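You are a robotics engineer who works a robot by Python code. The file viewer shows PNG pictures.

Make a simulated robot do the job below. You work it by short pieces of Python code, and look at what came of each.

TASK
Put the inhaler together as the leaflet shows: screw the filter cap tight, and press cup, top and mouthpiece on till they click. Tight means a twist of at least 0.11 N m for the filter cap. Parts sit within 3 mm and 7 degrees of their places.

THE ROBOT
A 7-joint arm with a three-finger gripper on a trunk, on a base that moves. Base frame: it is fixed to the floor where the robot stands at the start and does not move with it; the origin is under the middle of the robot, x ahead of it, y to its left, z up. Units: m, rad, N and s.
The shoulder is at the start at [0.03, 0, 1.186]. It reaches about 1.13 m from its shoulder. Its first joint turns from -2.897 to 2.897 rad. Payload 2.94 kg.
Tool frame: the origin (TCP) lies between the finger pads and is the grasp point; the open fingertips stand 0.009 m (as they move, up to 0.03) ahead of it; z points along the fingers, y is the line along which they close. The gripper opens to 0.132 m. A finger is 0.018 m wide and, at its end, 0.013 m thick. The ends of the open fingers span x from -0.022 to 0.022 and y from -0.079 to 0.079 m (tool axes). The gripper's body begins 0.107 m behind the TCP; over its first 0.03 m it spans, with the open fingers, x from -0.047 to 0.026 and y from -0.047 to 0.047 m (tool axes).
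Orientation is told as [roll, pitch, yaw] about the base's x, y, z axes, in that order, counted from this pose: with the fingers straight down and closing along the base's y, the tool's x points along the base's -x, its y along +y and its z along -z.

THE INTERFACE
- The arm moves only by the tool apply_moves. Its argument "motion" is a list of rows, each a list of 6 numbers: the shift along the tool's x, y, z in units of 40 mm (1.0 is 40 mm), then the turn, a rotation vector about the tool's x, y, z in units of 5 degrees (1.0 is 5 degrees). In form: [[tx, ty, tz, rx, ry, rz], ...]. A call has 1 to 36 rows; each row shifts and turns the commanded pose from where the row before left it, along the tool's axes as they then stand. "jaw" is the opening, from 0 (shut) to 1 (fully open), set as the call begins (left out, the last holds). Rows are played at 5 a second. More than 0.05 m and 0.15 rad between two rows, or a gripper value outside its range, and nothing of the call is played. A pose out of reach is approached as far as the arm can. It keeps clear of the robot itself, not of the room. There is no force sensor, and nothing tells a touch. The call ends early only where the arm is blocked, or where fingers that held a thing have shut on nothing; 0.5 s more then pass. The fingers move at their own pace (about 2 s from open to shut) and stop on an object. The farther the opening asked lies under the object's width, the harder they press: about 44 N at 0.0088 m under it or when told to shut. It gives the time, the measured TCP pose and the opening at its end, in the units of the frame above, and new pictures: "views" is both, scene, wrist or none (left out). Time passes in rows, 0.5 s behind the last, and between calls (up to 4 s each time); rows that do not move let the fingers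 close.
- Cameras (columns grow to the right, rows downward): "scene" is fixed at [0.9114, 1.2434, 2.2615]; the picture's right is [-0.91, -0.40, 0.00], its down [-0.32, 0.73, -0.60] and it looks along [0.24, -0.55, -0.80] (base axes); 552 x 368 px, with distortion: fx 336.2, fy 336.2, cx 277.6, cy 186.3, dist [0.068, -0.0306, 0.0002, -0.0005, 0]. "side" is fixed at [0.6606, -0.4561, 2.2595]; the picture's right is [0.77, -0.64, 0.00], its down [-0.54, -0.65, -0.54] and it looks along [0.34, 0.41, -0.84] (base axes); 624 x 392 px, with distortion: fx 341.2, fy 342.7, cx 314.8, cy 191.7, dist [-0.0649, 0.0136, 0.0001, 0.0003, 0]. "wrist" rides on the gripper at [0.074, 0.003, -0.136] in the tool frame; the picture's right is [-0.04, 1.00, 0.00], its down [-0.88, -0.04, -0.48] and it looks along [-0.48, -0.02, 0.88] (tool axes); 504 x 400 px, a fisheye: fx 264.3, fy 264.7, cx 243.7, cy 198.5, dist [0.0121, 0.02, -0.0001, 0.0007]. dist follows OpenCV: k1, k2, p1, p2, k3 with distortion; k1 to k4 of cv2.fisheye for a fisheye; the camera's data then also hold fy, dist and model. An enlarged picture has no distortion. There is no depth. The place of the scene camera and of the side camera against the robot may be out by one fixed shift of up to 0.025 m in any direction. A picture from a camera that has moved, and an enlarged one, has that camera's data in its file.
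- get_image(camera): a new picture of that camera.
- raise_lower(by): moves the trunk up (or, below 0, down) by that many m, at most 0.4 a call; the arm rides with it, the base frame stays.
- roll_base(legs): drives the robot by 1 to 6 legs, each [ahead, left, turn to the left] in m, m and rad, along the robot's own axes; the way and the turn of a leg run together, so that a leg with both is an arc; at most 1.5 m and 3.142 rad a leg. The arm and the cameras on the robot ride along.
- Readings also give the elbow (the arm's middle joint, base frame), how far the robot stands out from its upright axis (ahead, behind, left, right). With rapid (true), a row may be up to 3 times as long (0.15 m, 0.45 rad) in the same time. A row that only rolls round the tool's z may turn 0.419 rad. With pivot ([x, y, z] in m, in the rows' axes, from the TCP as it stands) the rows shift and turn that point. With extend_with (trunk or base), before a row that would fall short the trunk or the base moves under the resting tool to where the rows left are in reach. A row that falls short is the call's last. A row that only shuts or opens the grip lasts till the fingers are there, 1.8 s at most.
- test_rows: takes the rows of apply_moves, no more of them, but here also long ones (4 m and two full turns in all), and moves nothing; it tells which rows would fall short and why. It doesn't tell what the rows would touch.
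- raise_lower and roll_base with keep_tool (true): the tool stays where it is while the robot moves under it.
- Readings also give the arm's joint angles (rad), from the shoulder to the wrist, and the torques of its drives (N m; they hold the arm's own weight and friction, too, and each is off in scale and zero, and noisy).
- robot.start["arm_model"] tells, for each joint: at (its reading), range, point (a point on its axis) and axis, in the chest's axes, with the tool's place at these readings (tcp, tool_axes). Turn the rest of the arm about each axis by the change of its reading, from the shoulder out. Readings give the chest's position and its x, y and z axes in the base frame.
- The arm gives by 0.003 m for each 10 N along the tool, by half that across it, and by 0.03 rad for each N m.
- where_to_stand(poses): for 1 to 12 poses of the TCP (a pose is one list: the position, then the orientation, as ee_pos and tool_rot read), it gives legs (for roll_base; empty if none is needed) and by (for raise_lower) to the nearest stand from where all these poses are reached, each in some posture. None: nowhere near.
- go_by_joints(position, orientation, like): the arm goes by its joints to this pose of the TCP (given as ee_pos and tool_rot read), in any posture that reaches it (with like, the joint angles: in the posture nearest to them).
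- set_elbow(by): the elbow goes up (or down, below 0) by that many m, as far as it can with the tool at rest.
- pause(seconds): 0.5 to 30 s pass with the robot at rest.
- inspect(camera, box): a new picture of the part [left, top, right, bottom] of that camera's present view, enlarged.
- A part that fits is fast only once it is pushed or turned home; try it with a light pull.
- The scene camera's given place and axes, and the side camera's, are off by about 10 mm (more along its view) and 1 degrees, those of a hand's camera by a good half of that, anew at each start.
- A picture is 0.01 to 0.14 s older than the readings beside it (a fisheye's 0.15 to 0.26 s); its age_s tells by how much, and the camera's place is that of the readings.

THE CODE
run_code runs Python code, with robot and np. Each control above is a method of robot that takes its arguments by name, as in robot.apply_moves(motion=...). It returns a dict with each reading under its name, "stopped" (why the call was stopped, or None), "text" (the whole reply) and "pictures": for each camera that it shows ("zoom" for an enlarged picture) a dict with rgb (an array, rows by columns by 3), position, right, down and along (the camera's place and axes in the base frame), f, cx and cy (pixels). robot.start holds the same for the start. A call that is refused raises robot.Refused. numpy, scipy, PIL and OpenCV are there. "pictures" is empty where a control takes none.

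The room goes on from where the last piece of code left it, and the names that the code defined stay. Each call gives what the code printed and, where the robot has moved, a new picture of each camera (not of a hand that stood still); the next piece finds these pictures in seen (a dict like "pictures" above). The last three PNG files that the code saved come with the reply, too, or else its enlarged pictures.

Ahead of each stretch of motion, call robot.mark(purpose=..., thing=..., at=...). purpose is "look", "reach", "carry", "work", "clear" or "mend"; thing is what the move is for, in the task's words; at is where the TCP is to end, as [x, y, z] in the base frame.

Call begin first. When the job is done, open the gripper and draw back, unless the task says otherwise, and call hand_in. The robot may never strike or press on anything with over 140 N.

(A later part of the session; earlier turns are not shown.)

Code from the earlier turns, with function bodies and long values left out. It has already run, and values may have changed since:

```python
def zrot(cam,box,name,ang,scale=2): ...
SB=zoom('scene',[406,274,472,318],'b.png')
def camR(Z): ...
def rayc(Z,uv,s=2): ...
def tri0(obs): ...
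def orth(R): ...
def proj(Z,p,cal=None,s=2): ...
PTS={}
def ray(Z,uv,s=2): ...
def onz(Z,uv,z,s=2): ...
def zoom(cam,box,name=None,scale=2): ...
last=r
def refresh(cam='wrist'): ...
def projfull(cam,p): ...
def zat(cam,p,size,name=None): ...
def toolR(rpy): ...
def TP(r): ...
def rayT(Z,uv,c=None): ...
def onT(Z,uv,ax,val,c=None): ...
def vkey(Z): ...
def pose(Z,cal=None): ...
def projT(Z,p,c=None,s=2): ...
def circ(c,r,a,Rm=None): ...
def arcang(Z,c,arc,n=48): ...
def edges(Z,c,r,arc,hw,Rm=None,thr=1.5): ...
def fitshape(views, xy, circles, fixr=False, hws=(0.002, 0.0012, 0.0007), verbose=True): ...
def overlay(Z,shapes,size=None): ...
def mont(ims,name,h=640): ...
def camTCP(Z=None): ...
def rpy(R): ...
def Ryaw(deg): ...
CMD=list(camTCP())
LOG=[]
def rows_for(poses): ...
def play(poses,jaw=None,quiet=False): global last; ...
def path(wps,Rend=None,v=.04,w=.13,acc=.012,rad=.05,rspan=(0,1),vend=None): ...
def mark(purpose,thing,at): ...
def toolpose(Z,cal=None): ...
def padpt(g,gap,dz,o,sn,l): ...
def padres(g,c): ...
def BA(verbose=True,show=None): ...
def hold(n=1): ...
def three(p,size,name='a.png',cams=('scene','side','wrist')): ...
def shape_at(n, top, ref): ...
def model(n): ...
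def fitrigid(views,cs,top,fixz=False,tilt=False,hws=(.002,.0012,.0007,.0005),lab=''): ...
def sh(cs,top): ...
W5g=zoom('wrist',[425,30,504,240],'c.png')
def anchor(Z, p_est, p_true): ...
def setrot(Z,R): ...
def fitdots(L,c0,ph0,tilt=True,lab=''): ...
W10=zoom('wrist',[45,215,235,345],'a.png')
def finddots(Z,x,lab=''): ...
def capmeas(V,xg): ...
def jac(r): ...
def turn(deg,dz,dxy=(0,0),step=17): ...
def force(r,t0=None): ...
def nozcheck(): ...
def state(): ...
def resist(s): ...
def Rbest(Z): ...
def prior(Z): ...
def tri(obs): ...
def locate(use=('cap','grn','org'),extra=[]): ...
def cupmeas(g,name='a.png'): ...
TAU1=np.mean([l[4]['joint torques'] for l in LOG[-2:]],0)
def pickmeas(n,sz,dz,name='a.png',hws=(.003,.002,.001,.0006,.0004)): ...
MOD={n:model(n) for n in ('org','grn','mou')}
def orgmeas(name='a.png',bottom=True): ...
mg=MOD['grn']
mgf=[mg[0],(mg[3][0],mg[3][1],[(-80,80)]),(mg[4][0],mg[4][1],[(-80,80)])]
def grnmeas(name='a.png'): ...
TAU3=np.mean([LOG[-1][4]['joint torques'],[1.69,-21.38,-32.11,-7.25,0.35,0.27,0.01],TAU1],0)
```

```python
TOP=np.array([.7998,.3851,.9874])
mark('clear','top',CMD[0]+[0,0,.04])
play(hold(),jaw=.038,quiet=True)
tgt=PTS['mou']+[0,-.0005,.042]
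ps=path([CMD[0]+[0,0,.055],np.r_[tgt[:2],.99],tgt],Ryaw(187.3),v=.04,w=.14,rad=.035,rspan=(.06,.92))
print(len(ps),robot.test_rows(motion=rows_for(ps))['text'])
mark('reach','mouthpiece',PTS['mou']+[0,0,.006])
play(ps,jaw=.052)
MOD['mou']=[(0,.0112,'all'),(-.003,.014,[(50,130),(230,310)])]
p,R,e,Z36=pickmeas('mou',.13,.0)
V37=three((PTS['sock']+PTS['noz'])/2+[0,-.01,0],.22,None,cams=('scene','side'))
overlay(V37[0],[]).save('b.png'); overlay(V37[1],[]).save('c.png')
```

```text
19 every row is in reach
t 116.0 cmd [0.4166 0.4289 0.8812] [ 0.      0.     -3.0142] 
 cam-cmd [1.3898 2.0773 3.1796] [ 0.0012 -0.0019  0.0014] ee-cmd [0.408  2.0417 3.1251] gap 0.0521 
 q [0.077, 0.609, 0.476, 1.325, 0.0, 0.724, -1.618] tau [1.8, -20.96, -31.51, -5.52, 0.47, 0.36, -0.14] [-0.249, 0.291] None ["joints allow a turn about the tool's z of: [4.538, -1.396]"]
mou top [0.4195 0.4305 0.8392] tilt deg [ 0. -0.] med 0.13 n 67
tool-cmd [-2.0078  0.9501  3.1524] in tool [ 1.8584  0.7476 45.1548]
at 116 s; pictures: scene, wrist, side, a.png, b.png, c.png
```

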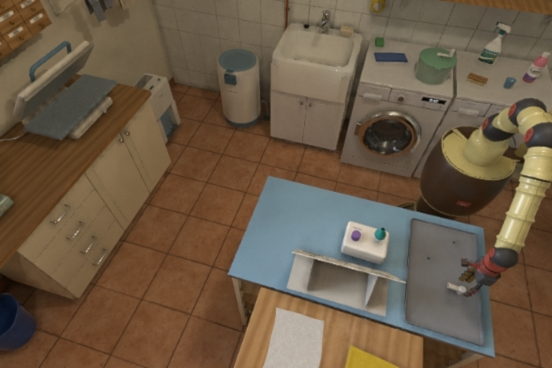

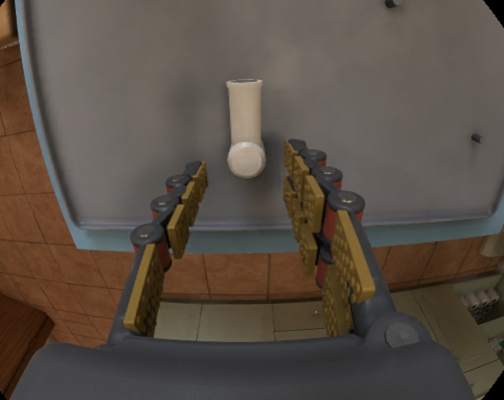

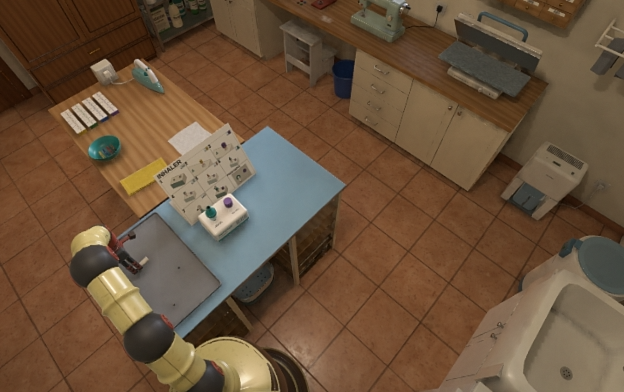

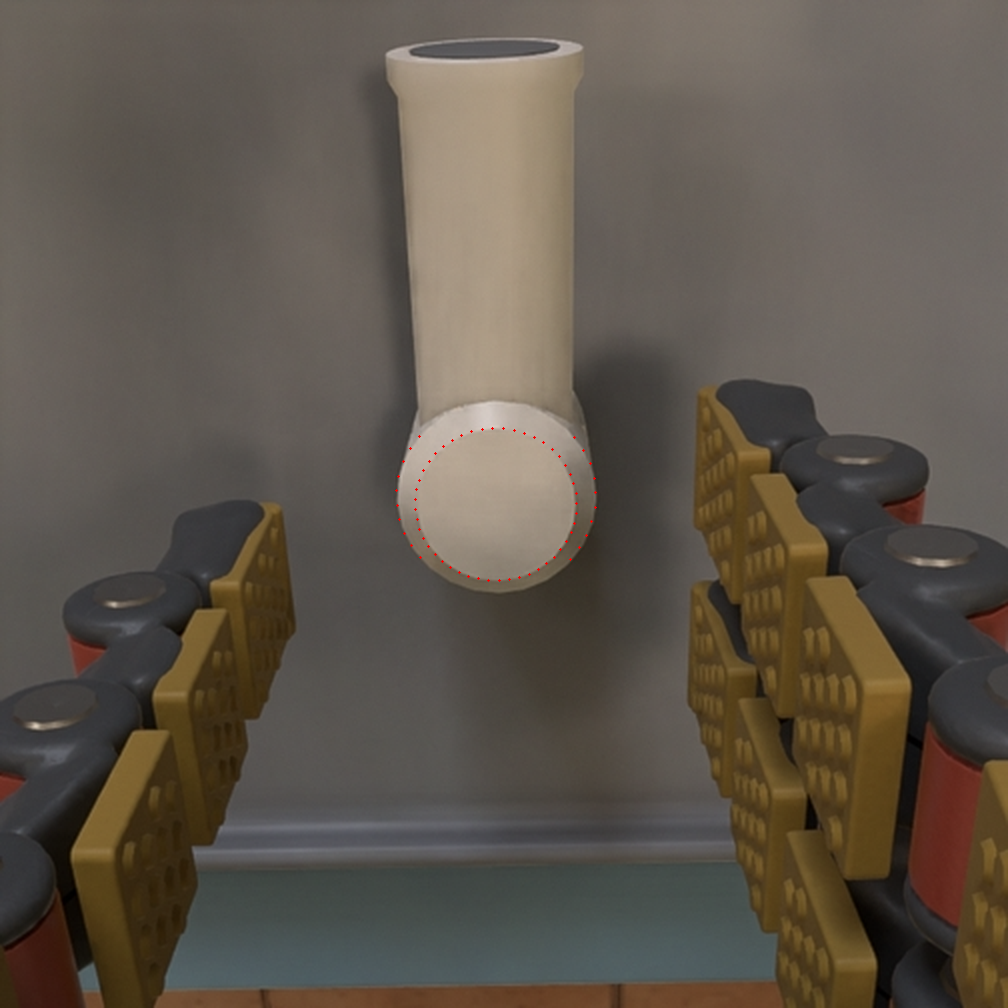

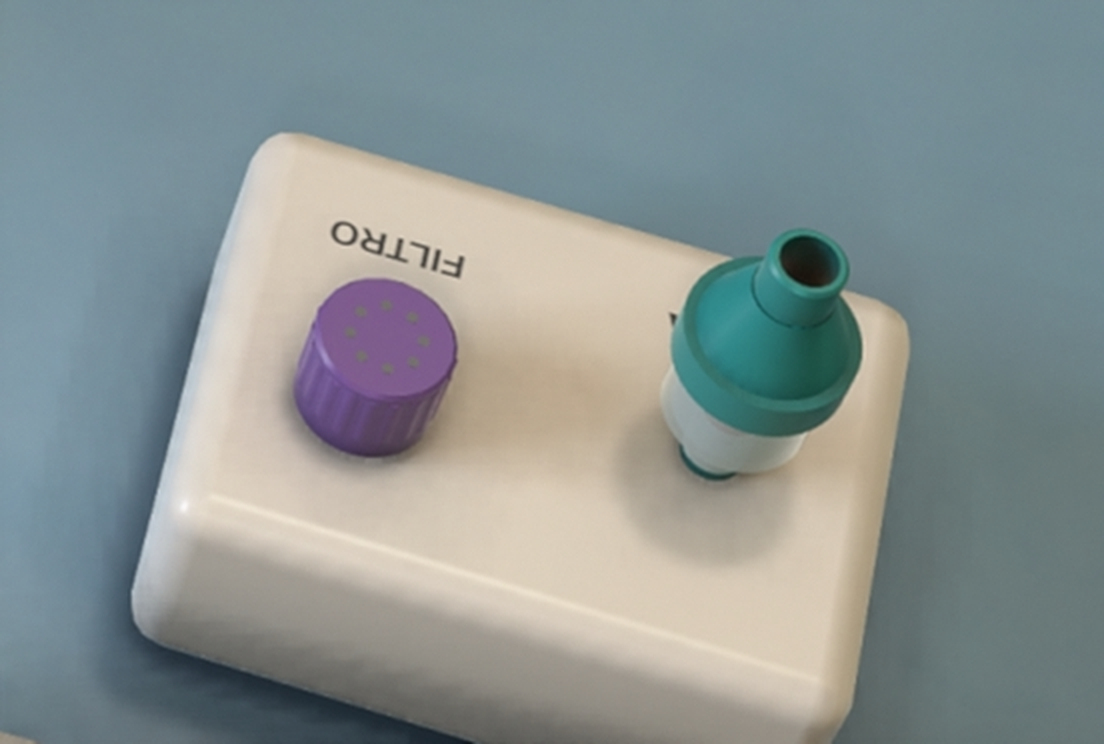

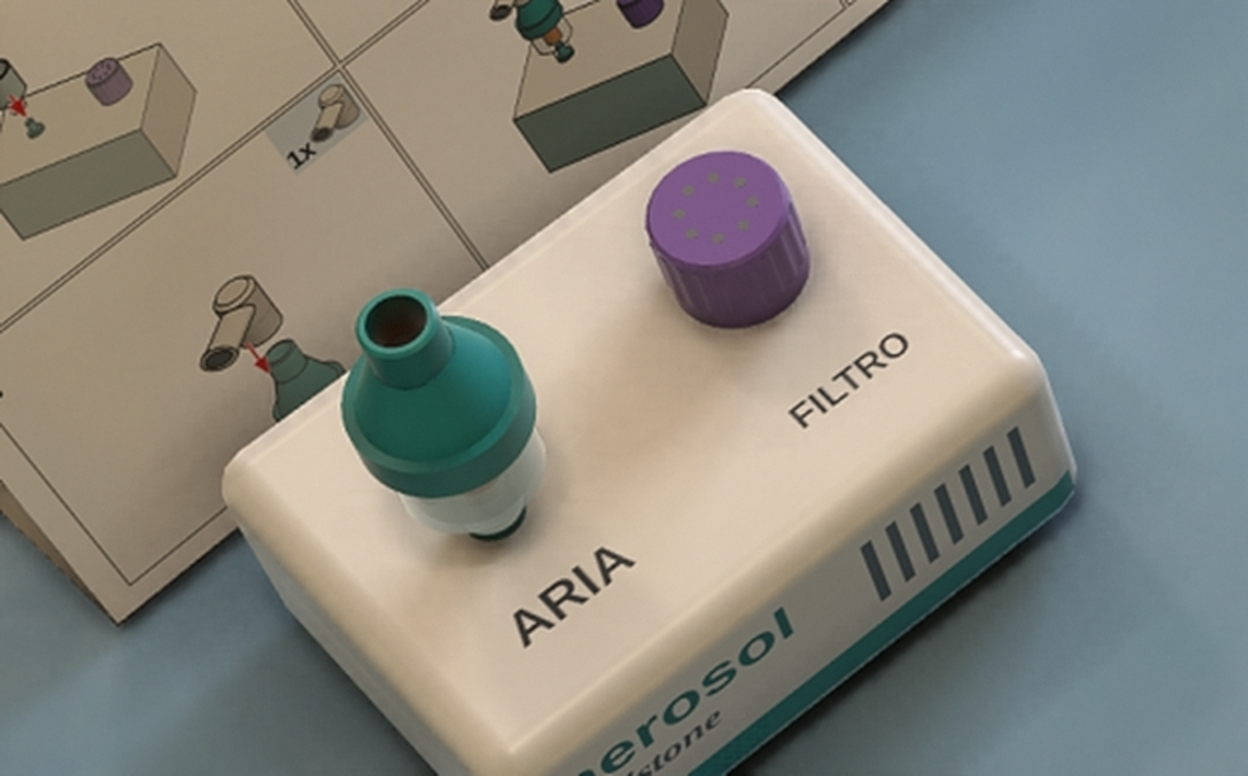

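```python
def ang(a,b): return np.degrees(np.arctan2(*(b-a)[1::-1]))
print('compressor',ang(onz(V37[0],(720,257),.878),onz(V37[0],(340,143),.878)),ang(onz(V37[1],(260,435),.878),onz(V37[1],(700,113),.878)),'noz->sock',ang(PTS['noz'],PTS['sock']))
tip=tri([(Z36,(484,49)),(W5g,(888,570)),(W10,(458,623)),(SB,(707,191))]); print(tip-PTS['mou'],ang(PTS['mou'],tip))
d=R@((e-[0,.2,6])/1000); d[:2]*=.7; print(d)
play(path([CMD[0]+d],v=.014,acc=.008),jaw=.042,quiet=True)
p,R,e,Z=pickmeas('mou',.06,.0)
c=R@((e-[0,.2,6])/1000); c=np.clip(c,-.002,.002)*.7; c[2]=0; print(c)
play([(CMD[0]+c,CMD[1])]*3,jaw=.017)
refresh(); W38=zat('wrist',PTS['mou']+[.02,0,0],.12,'b.png'); prior(W38)
p,R=toolpose(W38); q=fitrigid([W38],MOD['mou'],p+R@[0,.0002,.006],False,hws=(.0015,.001,.0006,.0004)); print(R.T@(q-p)*1000)
```

```text
compressor 4.010545670083344 4.759199008950986 noz->sock 13.49622505639027
[ 0.0566  0.0069 -0.0049] 6.92803298885855
[ 0.0014 -0.0002 -0.0392]
mou top [0.4175 0.4303 0.8392] tilt deg [ 0. -0.] med 0.14 n 64
tool-cmd [-0.5155 -0.6897  2.044 ] in tool [-0.687  -1.475   4.8899]
[-0.0006  0.0011  0.    ]
t 118.2 cmd [0.4173 0.4298 0.842 ] [ 0.      0.     -3.0142] 
 cam-cmd [ 0.5958 -0.5619  2.3281] [-0.0033 -0.0037  0.0028] ee-cmd [0.5556 0.6216 1.6772] gap 0.0276 
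 q [0.079, 0.668, 0.494, 1.299, -0.002, 0.675, -1.62] tau [1.83, -21.17, -31.15, -5.57, 0.29, 0.43, -0.17] [-0.249, 0.291] None ["joints allow a turn about the tool's z of: [4.538, -1.396]"]
 top [0.4163 0.4294 0.8387] tilt deg [-0.  0.] med 0.08 n 68
[-1.6944  0.1976  5.309 ]
at 118 s; pictures: scene, wrist, side, a.png, b.png
```

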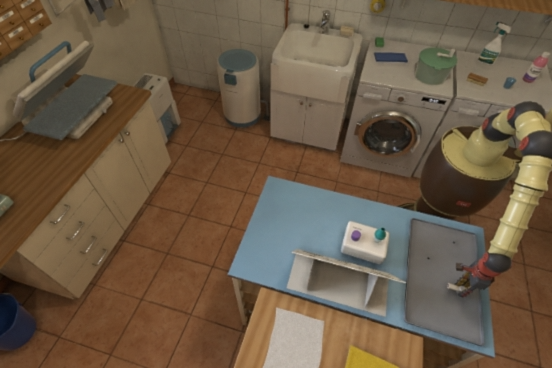

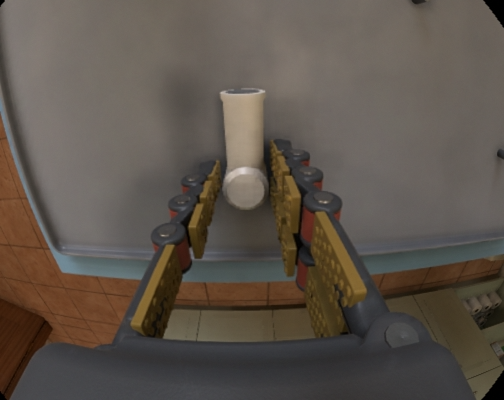

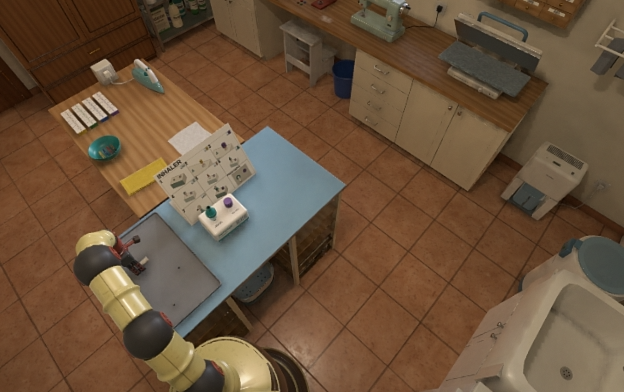

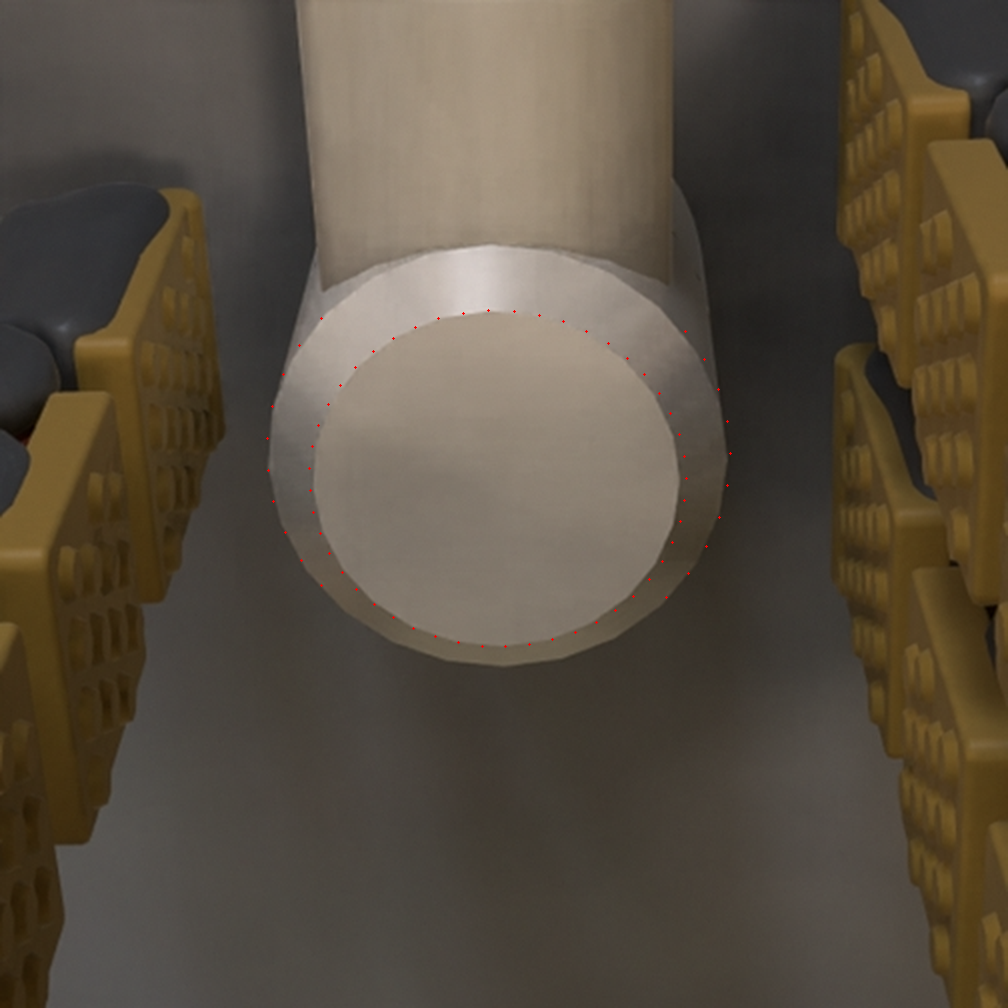

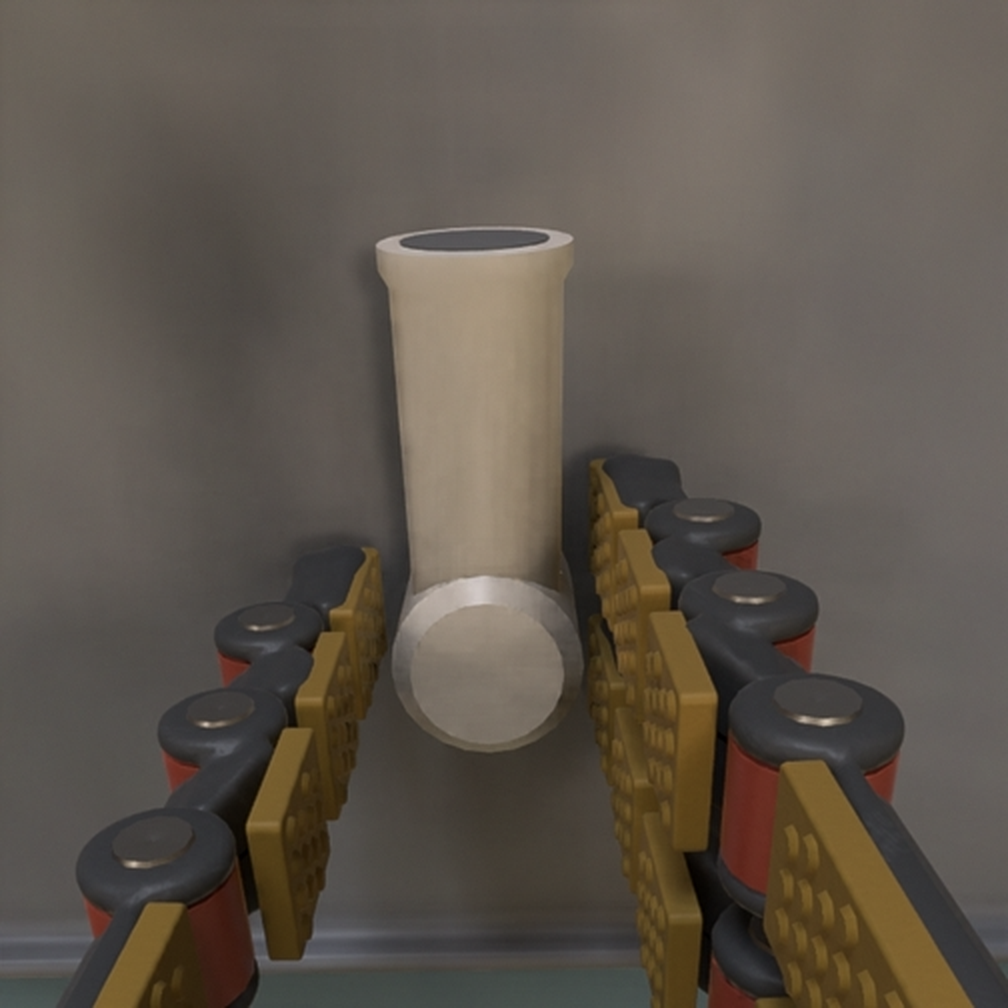

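```python
refresh(); W38=zat('wrist',PTS['mou']+[.02,0,0],.10,'b.png'); prior(W38)
mm=[(0,.011,'all'),(-.003,.0139,[(50,130),(230,310)])]
p,R=toolpose(W38); q=fitrigid([W38],mm,p+R@[-.001,.0002,.005],False,hws=(.0015,.001,.0006,.0004)); print(R.T@(q-p)*1000)
```

```text
top [0.4171 0.4295 0.8403] tilt deg [-0.  0.] med 0.08 n 68
[-0.9024  0.2345  3.7017]
at 118 s; pictures: b.png
```

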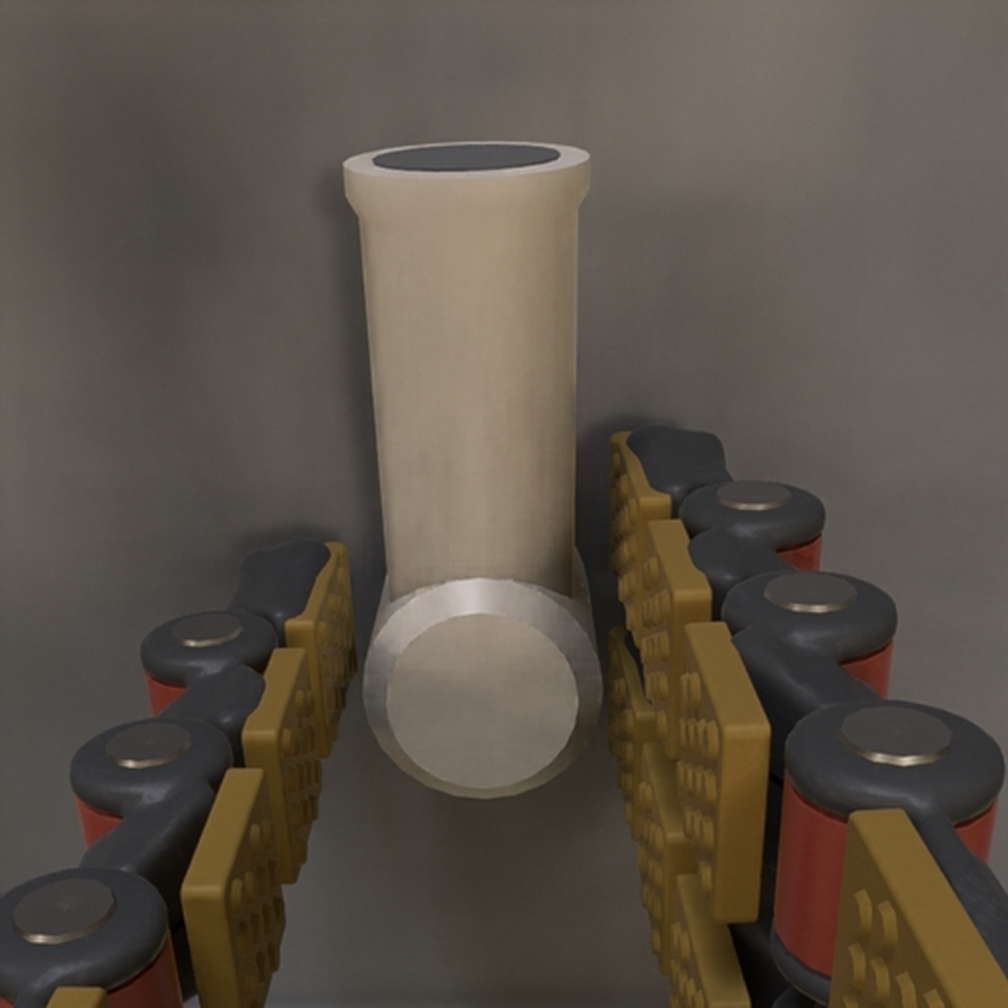

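```python
play(hold(),jaw=.017)
refresh(); W38=zat('wrist',PTS['mou']+[.02,0,0],.10,'b.png'); prior(W38)
p,R=toolpose(W38); q=fitrigid([W38],mm,p+R@[-.001,.0002,.005],False,hws=(.0015,.001,.0006,.0004)); print(R.T@(q-p)*1000)
def tubetip(Z,top,az):
    g=top+[.057*np.cos(az),.057*np.sin(az),-.0049]; u=proj(Z,g,s=1); im=Z['rgb'].astype(float)
    from scipy.ndimage import label,center_of_mass
    o,Rc=pose(Z); sc=Z['f']/((g-o)@Rc[:,2]); yy,xx=np.mgrid[:im.shape[0],:im.shape[1]]
    m=(np.hypot(xx-u[0],yy-u[1])<.014*sc)&(im.mean(2)<np.percentile(im.mean(2)[np.hypot(xx-u[0],yy-u[1])<.008*sc],4)+14)&(im[...,2]>im[...,0]-4)
    lb,n=label(m); i=1+np.argmax([(lb==k).sum() for k in range(1,n+1)]); c=np.array(center_of_mass(lb==i))[::-1]*2+.5
    return c,onz(Z,c,g[2])
c,t=tubetip(W38,q,np.radians(7)); print(c,ang(q,t),np.degrees(rpy(R)[2])%360)
```

```text
t 118.4 cmd [0.4173 0.4298 0.842 ] [ 0.      0.     -3.0142] 
 cam-cmd [ 0.5966 -0.4764  2.2285] [-0.0034 -0.0037  0.0029] ee-cmd [0.5556 0.7216 1.5772] gap 0.0276 
 q [0.079, 0.668, 0.494, 1.299, -0.002, 0.675, -1.62] tau [1.53, -21.17, -31.01, -6.17, 0.37, 0.41, -0.03] [-0.249, 0.291] None ["joints allow a turn about the tool's z of: [4.538, -1.396]"]
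 top [0.4166 0.4297 0.8404] tilt deg [-0.  0.] med 0.06 n 66
[-1.2989  0.0575  3.5027]
[456.2649 164.6107] 8.156076322926825 187.4154713460182
at 118 s; pictures: scene, wrist, side, b.png
```

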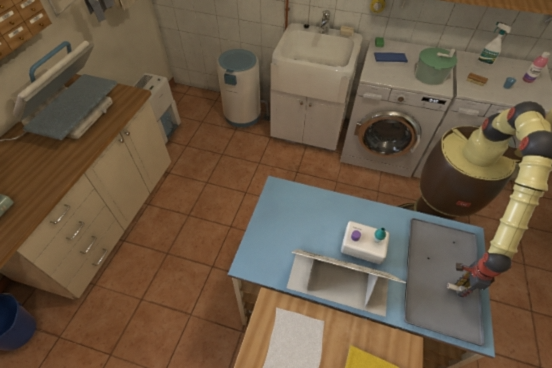

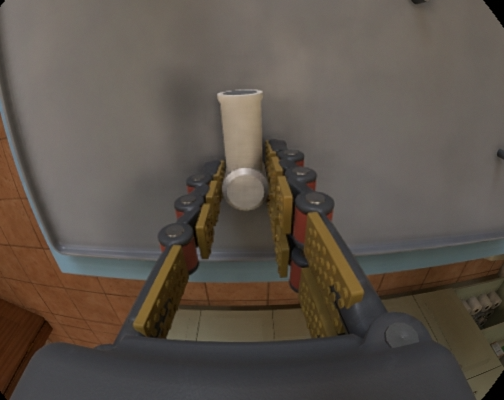

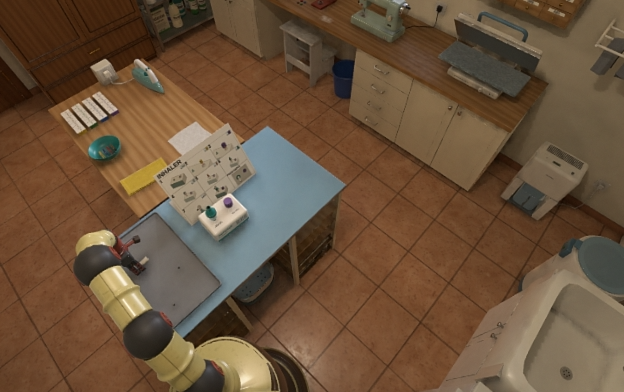

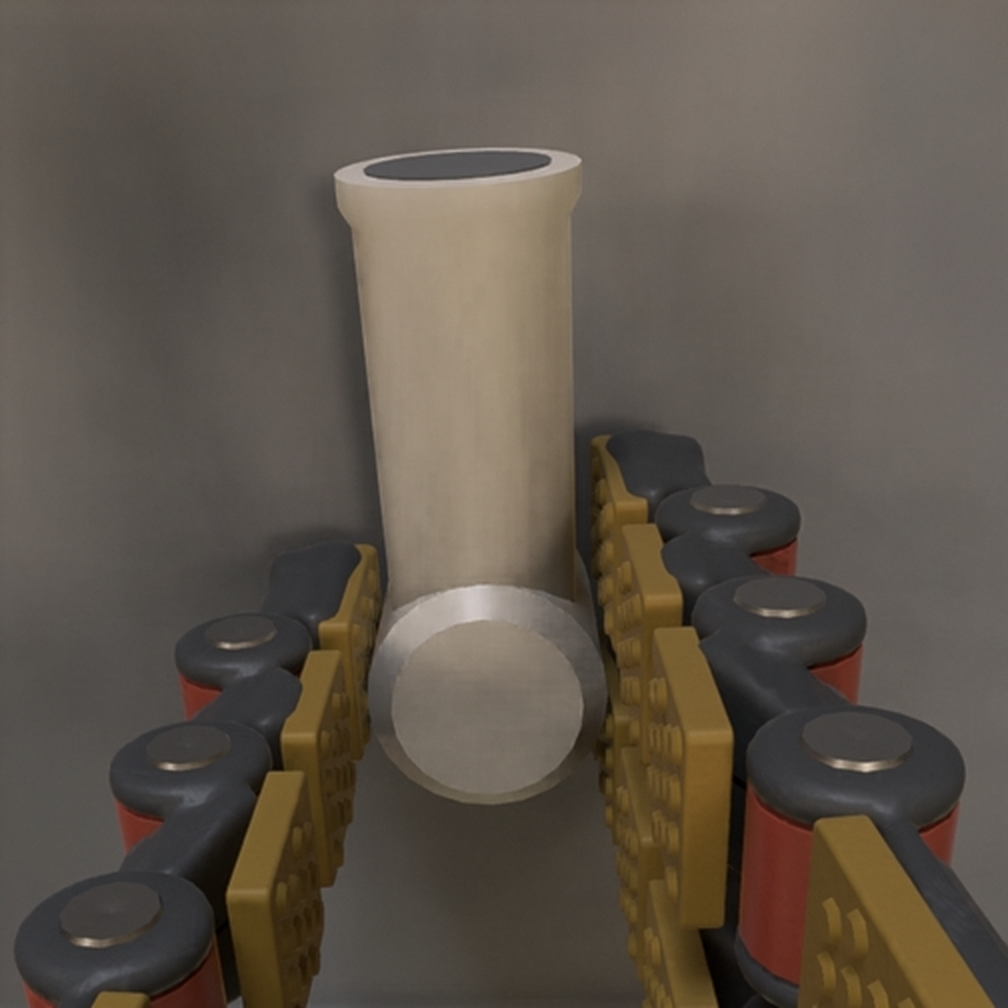

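```python
tgt=np.array([.7994,.3823,1.0335])
ps=path([np.r_[CMD[0][:2],1.0],np.r_[tgt[:2],1.085],tgt],Ryaw(93.7),v=.04,acc=.009,w=.14,rad=.06,rspan=(.08,.9))
print(len(ps),robot.test_rows(motion=rows_for(ps))['text']); print(np.array([q for q,_ in ps[-7:]]))
mark('carry','mouthpiece',[.7997,.383,1.015])
play(ps)
refresh(); p,R=locate(use=('cap',)); HELD=np.array([-.0018,.0001,.0047]); g=p+R@HELD
V39=three(g-[0,0,.035],.09,None)
mmf=[(0,.011,'all'),(-.0375,.0139,[(-80,80)])]
for Z,f in zip(V39,'abc'): overlay(Z,[sh(mgf[1:],TOP),sh(mmf,g)]).save(f+'.png')
```

```text
19 every row is in reach
[[0.6888 0.396  1.0604]
 [0.7266 0.3914 1.0688]
 [0.7646 0.3866 1.0759]
 [0.794  0.383  1.0713]
 [0.7994 0.3823 1.051 ]
 [0.7994 0.3823 1.0379]
 [0.7994 0.3823 1.0335]]
t 123.2 cmd [0.7994 0.3823 1.0335] [0.     0.     1.6354] 
 cam-cmd [0.0218 0.8156 1.5811] [-0.0016  0.0009  0.0009] ee-cmd [0.2 0.6 1.4] gap 0.0276 
 q [0.654, 0.531, 0.351, 1.241, 0.002, 1.014, -0.564] tau [1.65, -20.58, -32.94, -8.13, 0.54, 0.53, -0.19] [-0.249, 0.291] None ["joints allow a turn about the tool's z of: [3.491, -2.443]"]
locate 1 res [ 0.5  0.5  0.3  0.2 -0.2  0.  -0.1  0.1] 
 tool-cmd [0.7135 1.3504 1.939 ] [0.0003 0.0001 1.6359]
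at 123 s; pictures: scene, wrist, side, a.png, b.png, c.png
```

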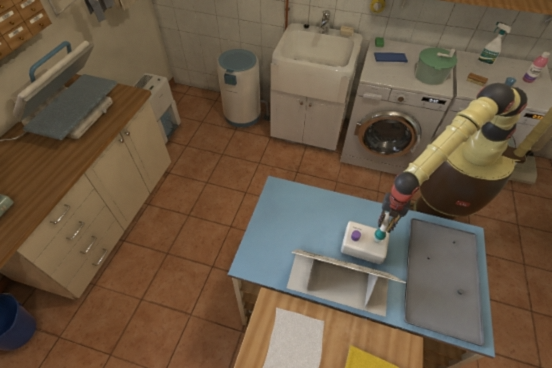

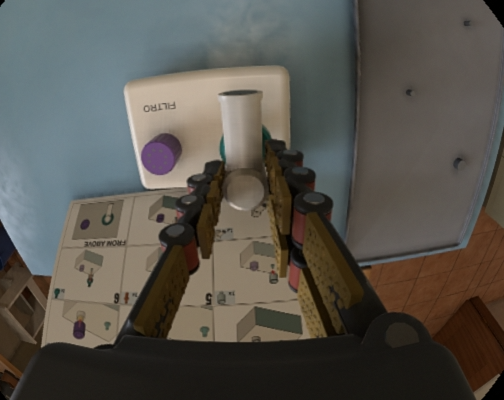

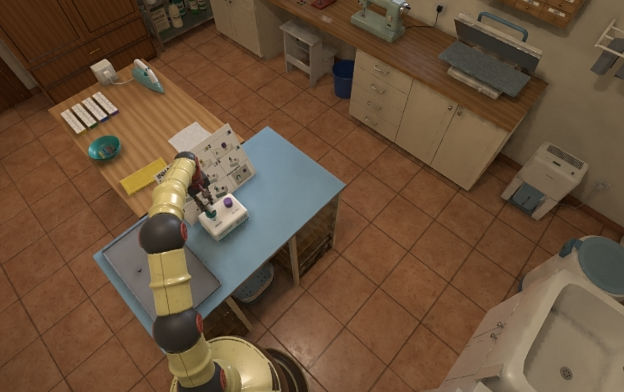

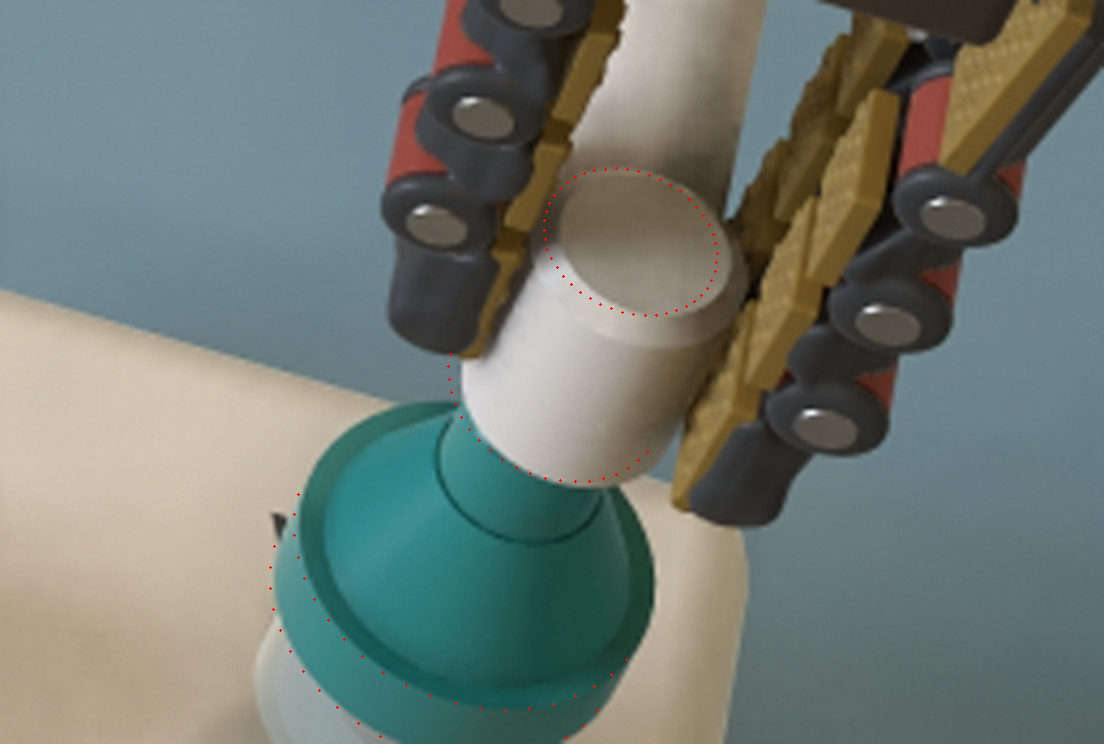

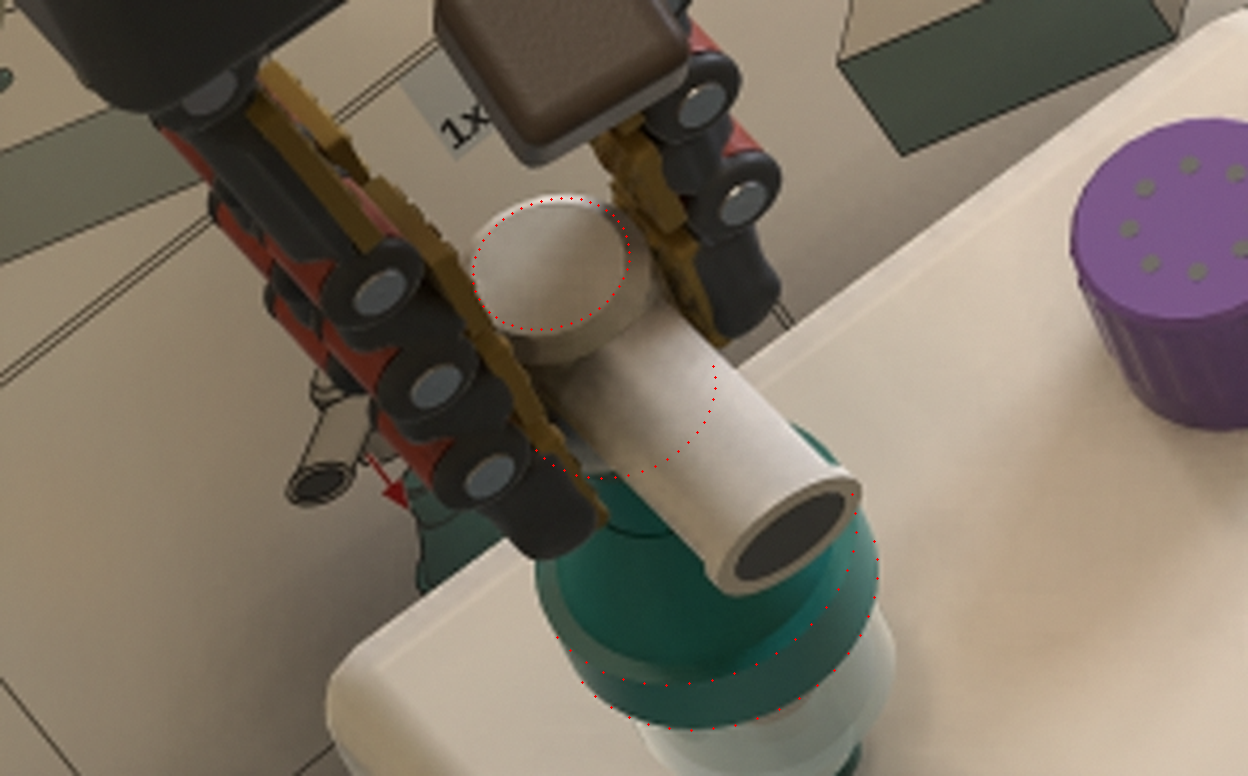

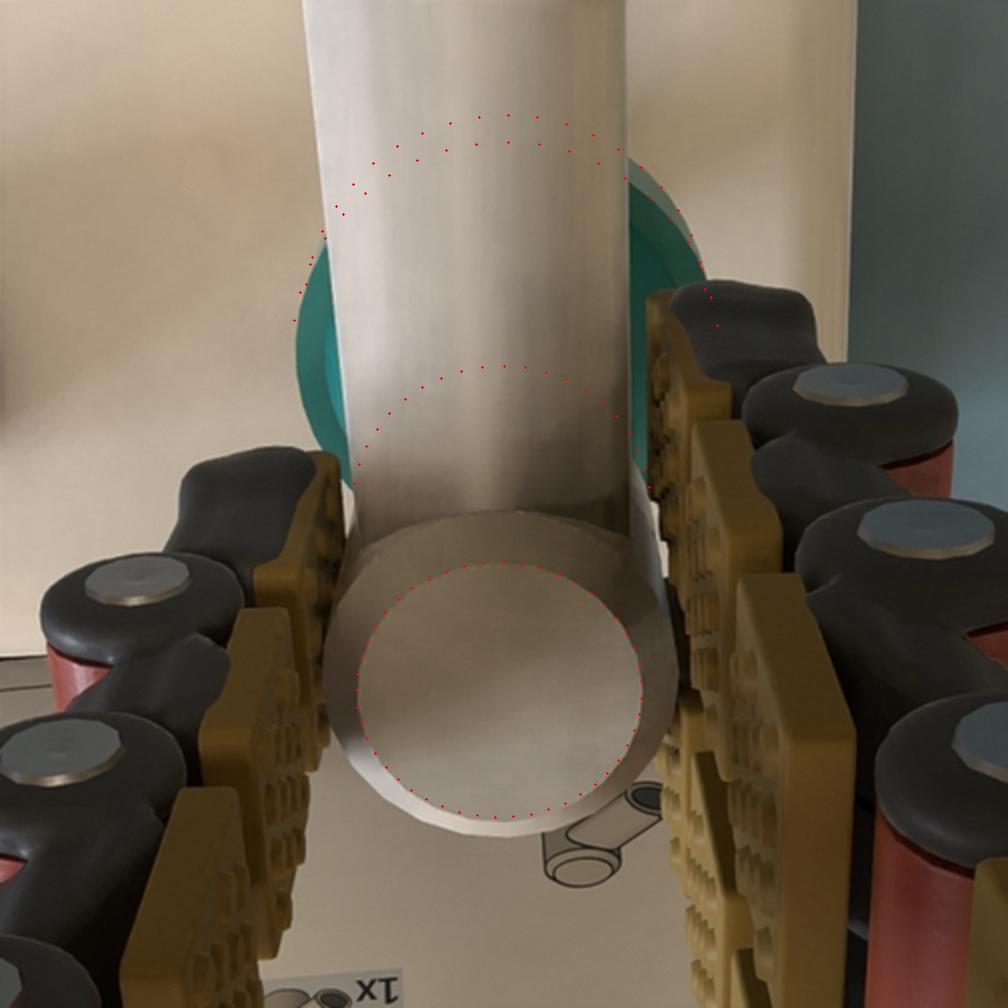

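```python
mmx=[(0,.011,[(-110,110)]),(-.0375,.0139,[(-80,80)],['scene'])]
def moumeas(g,name='a.png'):
    refresh(); p,R=locate(use=('cap',)); g=p+R@HELD; V=three(g-[0,0,.025],.10,None)
    ow=fitrigid(V[2:],mm,g,True,hws=(.001,.0006,.0004),lab='mou w'); print((ow-TOP)*1000,'in tool',R.T@(ow-p)*1000)
    of=fitrigid(V[:2],mmx,ow,hws=(.0015,.001,.0006,.0005),lab='mou fixed'); print((of-TOP)*1000)
    Zt=zat('wrist',g+[0,-.04,0],.08); c,t=tubetip(Zt,ow,np.radians(-85.5)); print('tube heading',ang(ow,t))
    mont([overlay(Z,[sh(mgf[1:],TOP),sh(mmx,of)]) for Z in V],name); return of,V
of,V39=moumeas(g)
nk=fitrigid(V39[:2],[(mg[2][0],mg[2][1],[(-80,80)],['scene']),(mg[2][0],mg[2][1],[(-30,10)],['side'])]+mgf[1:],TOP,hws=(.001,.0006,.0005),lab='top'); print((nk-TOP)*1000)
Wf=zoom('wrist',[110,55,310,200],'b.png')
```

```text
locate 1 res [ 0.5  0.5  0.3  0.2 -0.2  0.  -0.1  0.1] 
 tool-cmd [0.7176 1.3484 1.9396] [0.0003 0.0001 1.6359]
mou w top [0.7999 0.3856 1.0307] tilt deg [ 0. -0.] med 0.09 n 66
[ 0.1057  0.48   43.3394] in tool [-1.9419  0.0846  4.7   ]
mou fixed top [0.7983 0.3848 1.0309] tilt deg [ 0. -0.] med 0.13 n 52
[-1.4975 -0.2845 43.4652]
tube heading -85.77273605454458
top top [0.7998 0.3849 0.9879] tilt deg [-0.  0.] med 0.1 n 85
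[ 0.0002 -0.1583  0.5014]
at 123 s; pictures: a.png, b.png
```

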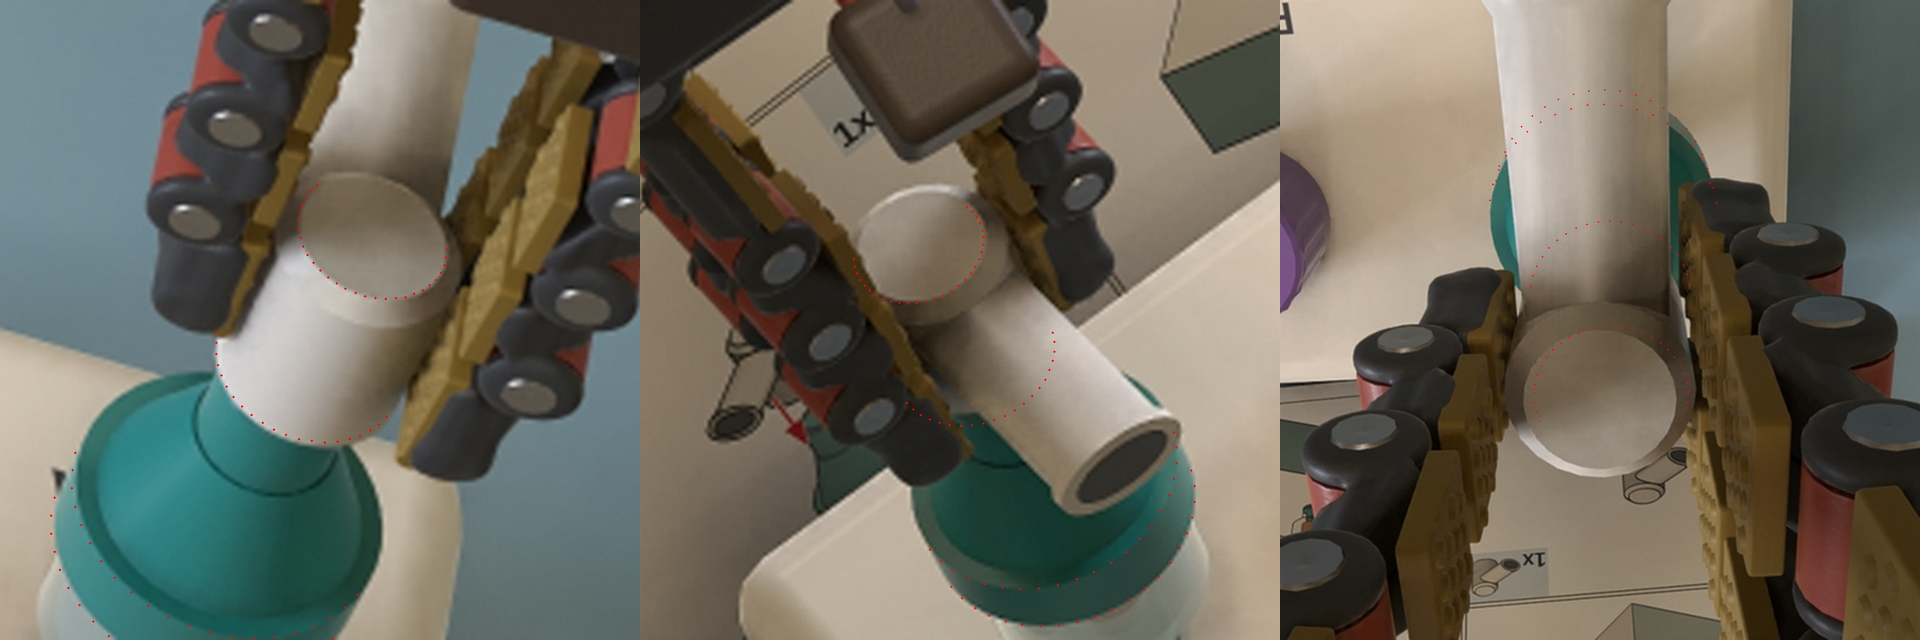

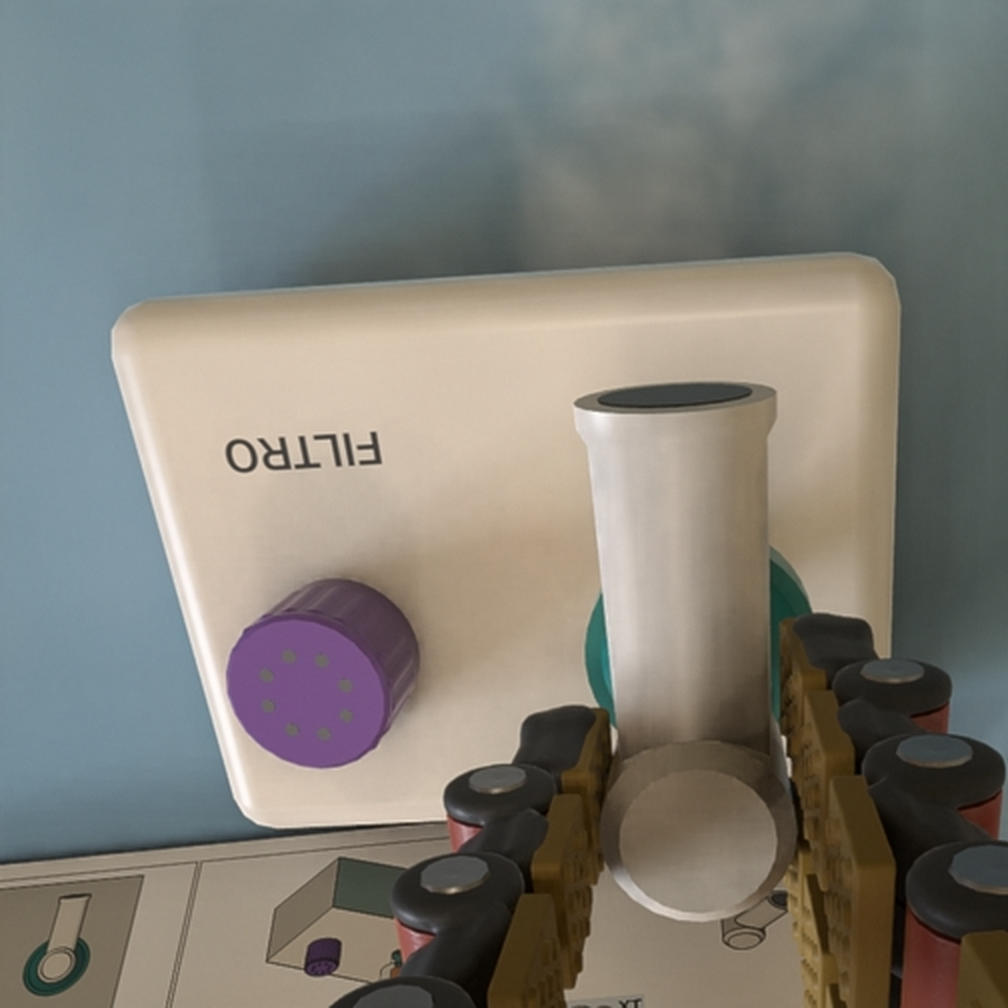

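```python
print('front edge',ang(onz(Wf,(830,254),.875),onz(Wf,(160,299),.875)))
mark('work','mouthpiece',[.7997,.383,1.015])
play(path([CMD[0]+[.0008,.0001,-.003],CMD[0]+[.0008,.0001,-.016]],v=.004,acc=.003,rad=.001)); print(force(last,TAU3))
of,V40=moumeas(g)
```

```text
front edge 4.690938915500316
t 124.8 cmd [0.8002 0.3824 1.0175] [0.     0.     1.6354] 
 cam-cmd [0.8071 2.2801 6.6973] [0.0025 0.0039 0.0024] ee-cmd [2.1 3.  6.7] gap 0.027 
 q [0.656, 0.548, 0.354, 1.232, 0.007, 1.0, -0.569] tau [3.15, -15.95, -25.65, -6.02, -0.01, 0.21, -0.01] [-0.249, 0.291] None ["joints allow a turn about the tool's z of: [3.491, -2.443]"]
(array([ 1.9, -0.2, -8.3]), np.float64(0.04))
locate 1 res [-0.1  1.2  0.4  0.5 -0.   0.2  0.   0.3] 
 tool-cmd [1.2909 4.1474 7.2358] [ 0.0018 -0.0028  1.637 ]
mou w top [0.8015 0.3877 1.02  ] tilt deg [0. 0.] med 0.13 n 29
[ 1.7132  2.5584 32.641 ] in tool [-1.094  -0.1045  4.6977]
mou fixed top [0.8021 0.3871 1.0198] tilt deg [ 0. -0.] med 0.11 n 27
[ 2.3378  2.0093 32.4163]
tube heading -96.99365577066528
at 125 s; pictures: scene, wrist, side, a.png
```

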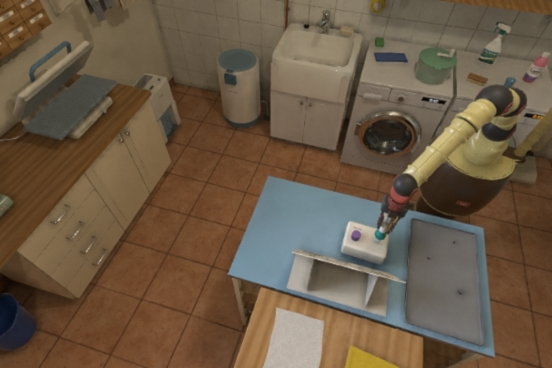

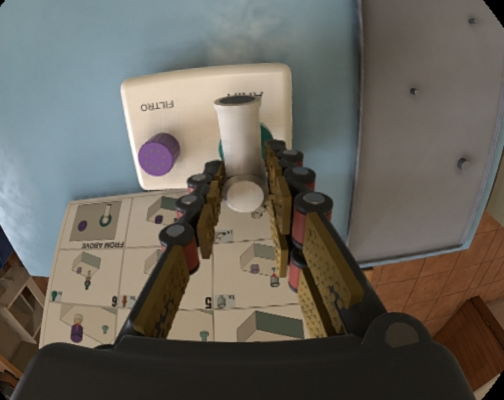

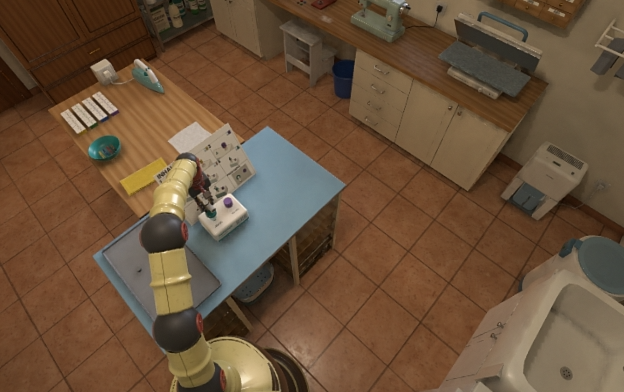

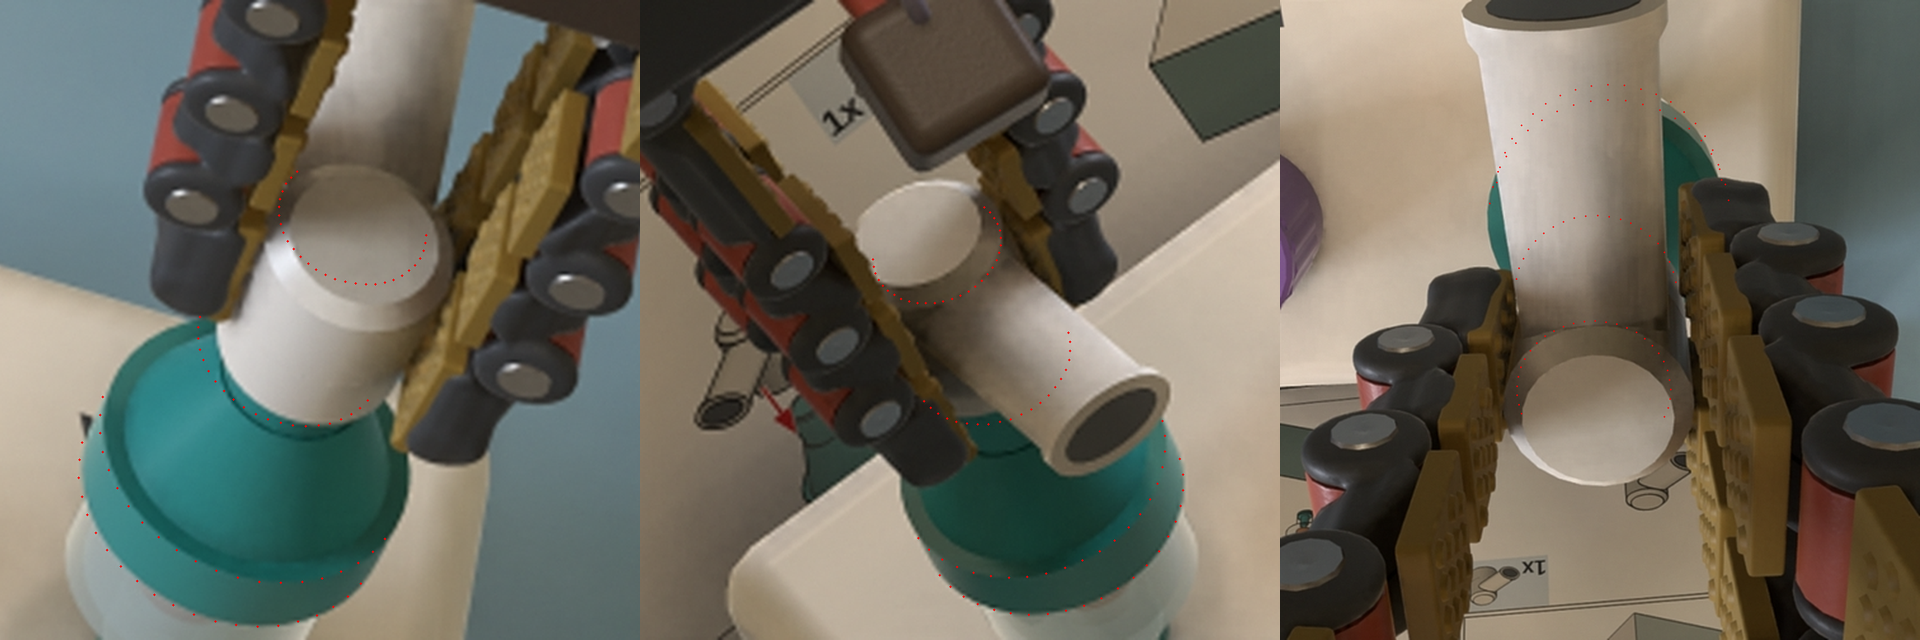

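```python
p,R=toolpose(V40[2]); g=p+R@HELD
V41=three(g+[0,-.015,-.015],.11,None)
for Z,f in zip(V41,'abc'): overlay(Z,[sh([mg[2]]+mgf[1:],TOP)]).save(f+'.png')
```

```text
at 125 s; pictures: a.png, b.png, c.png
```

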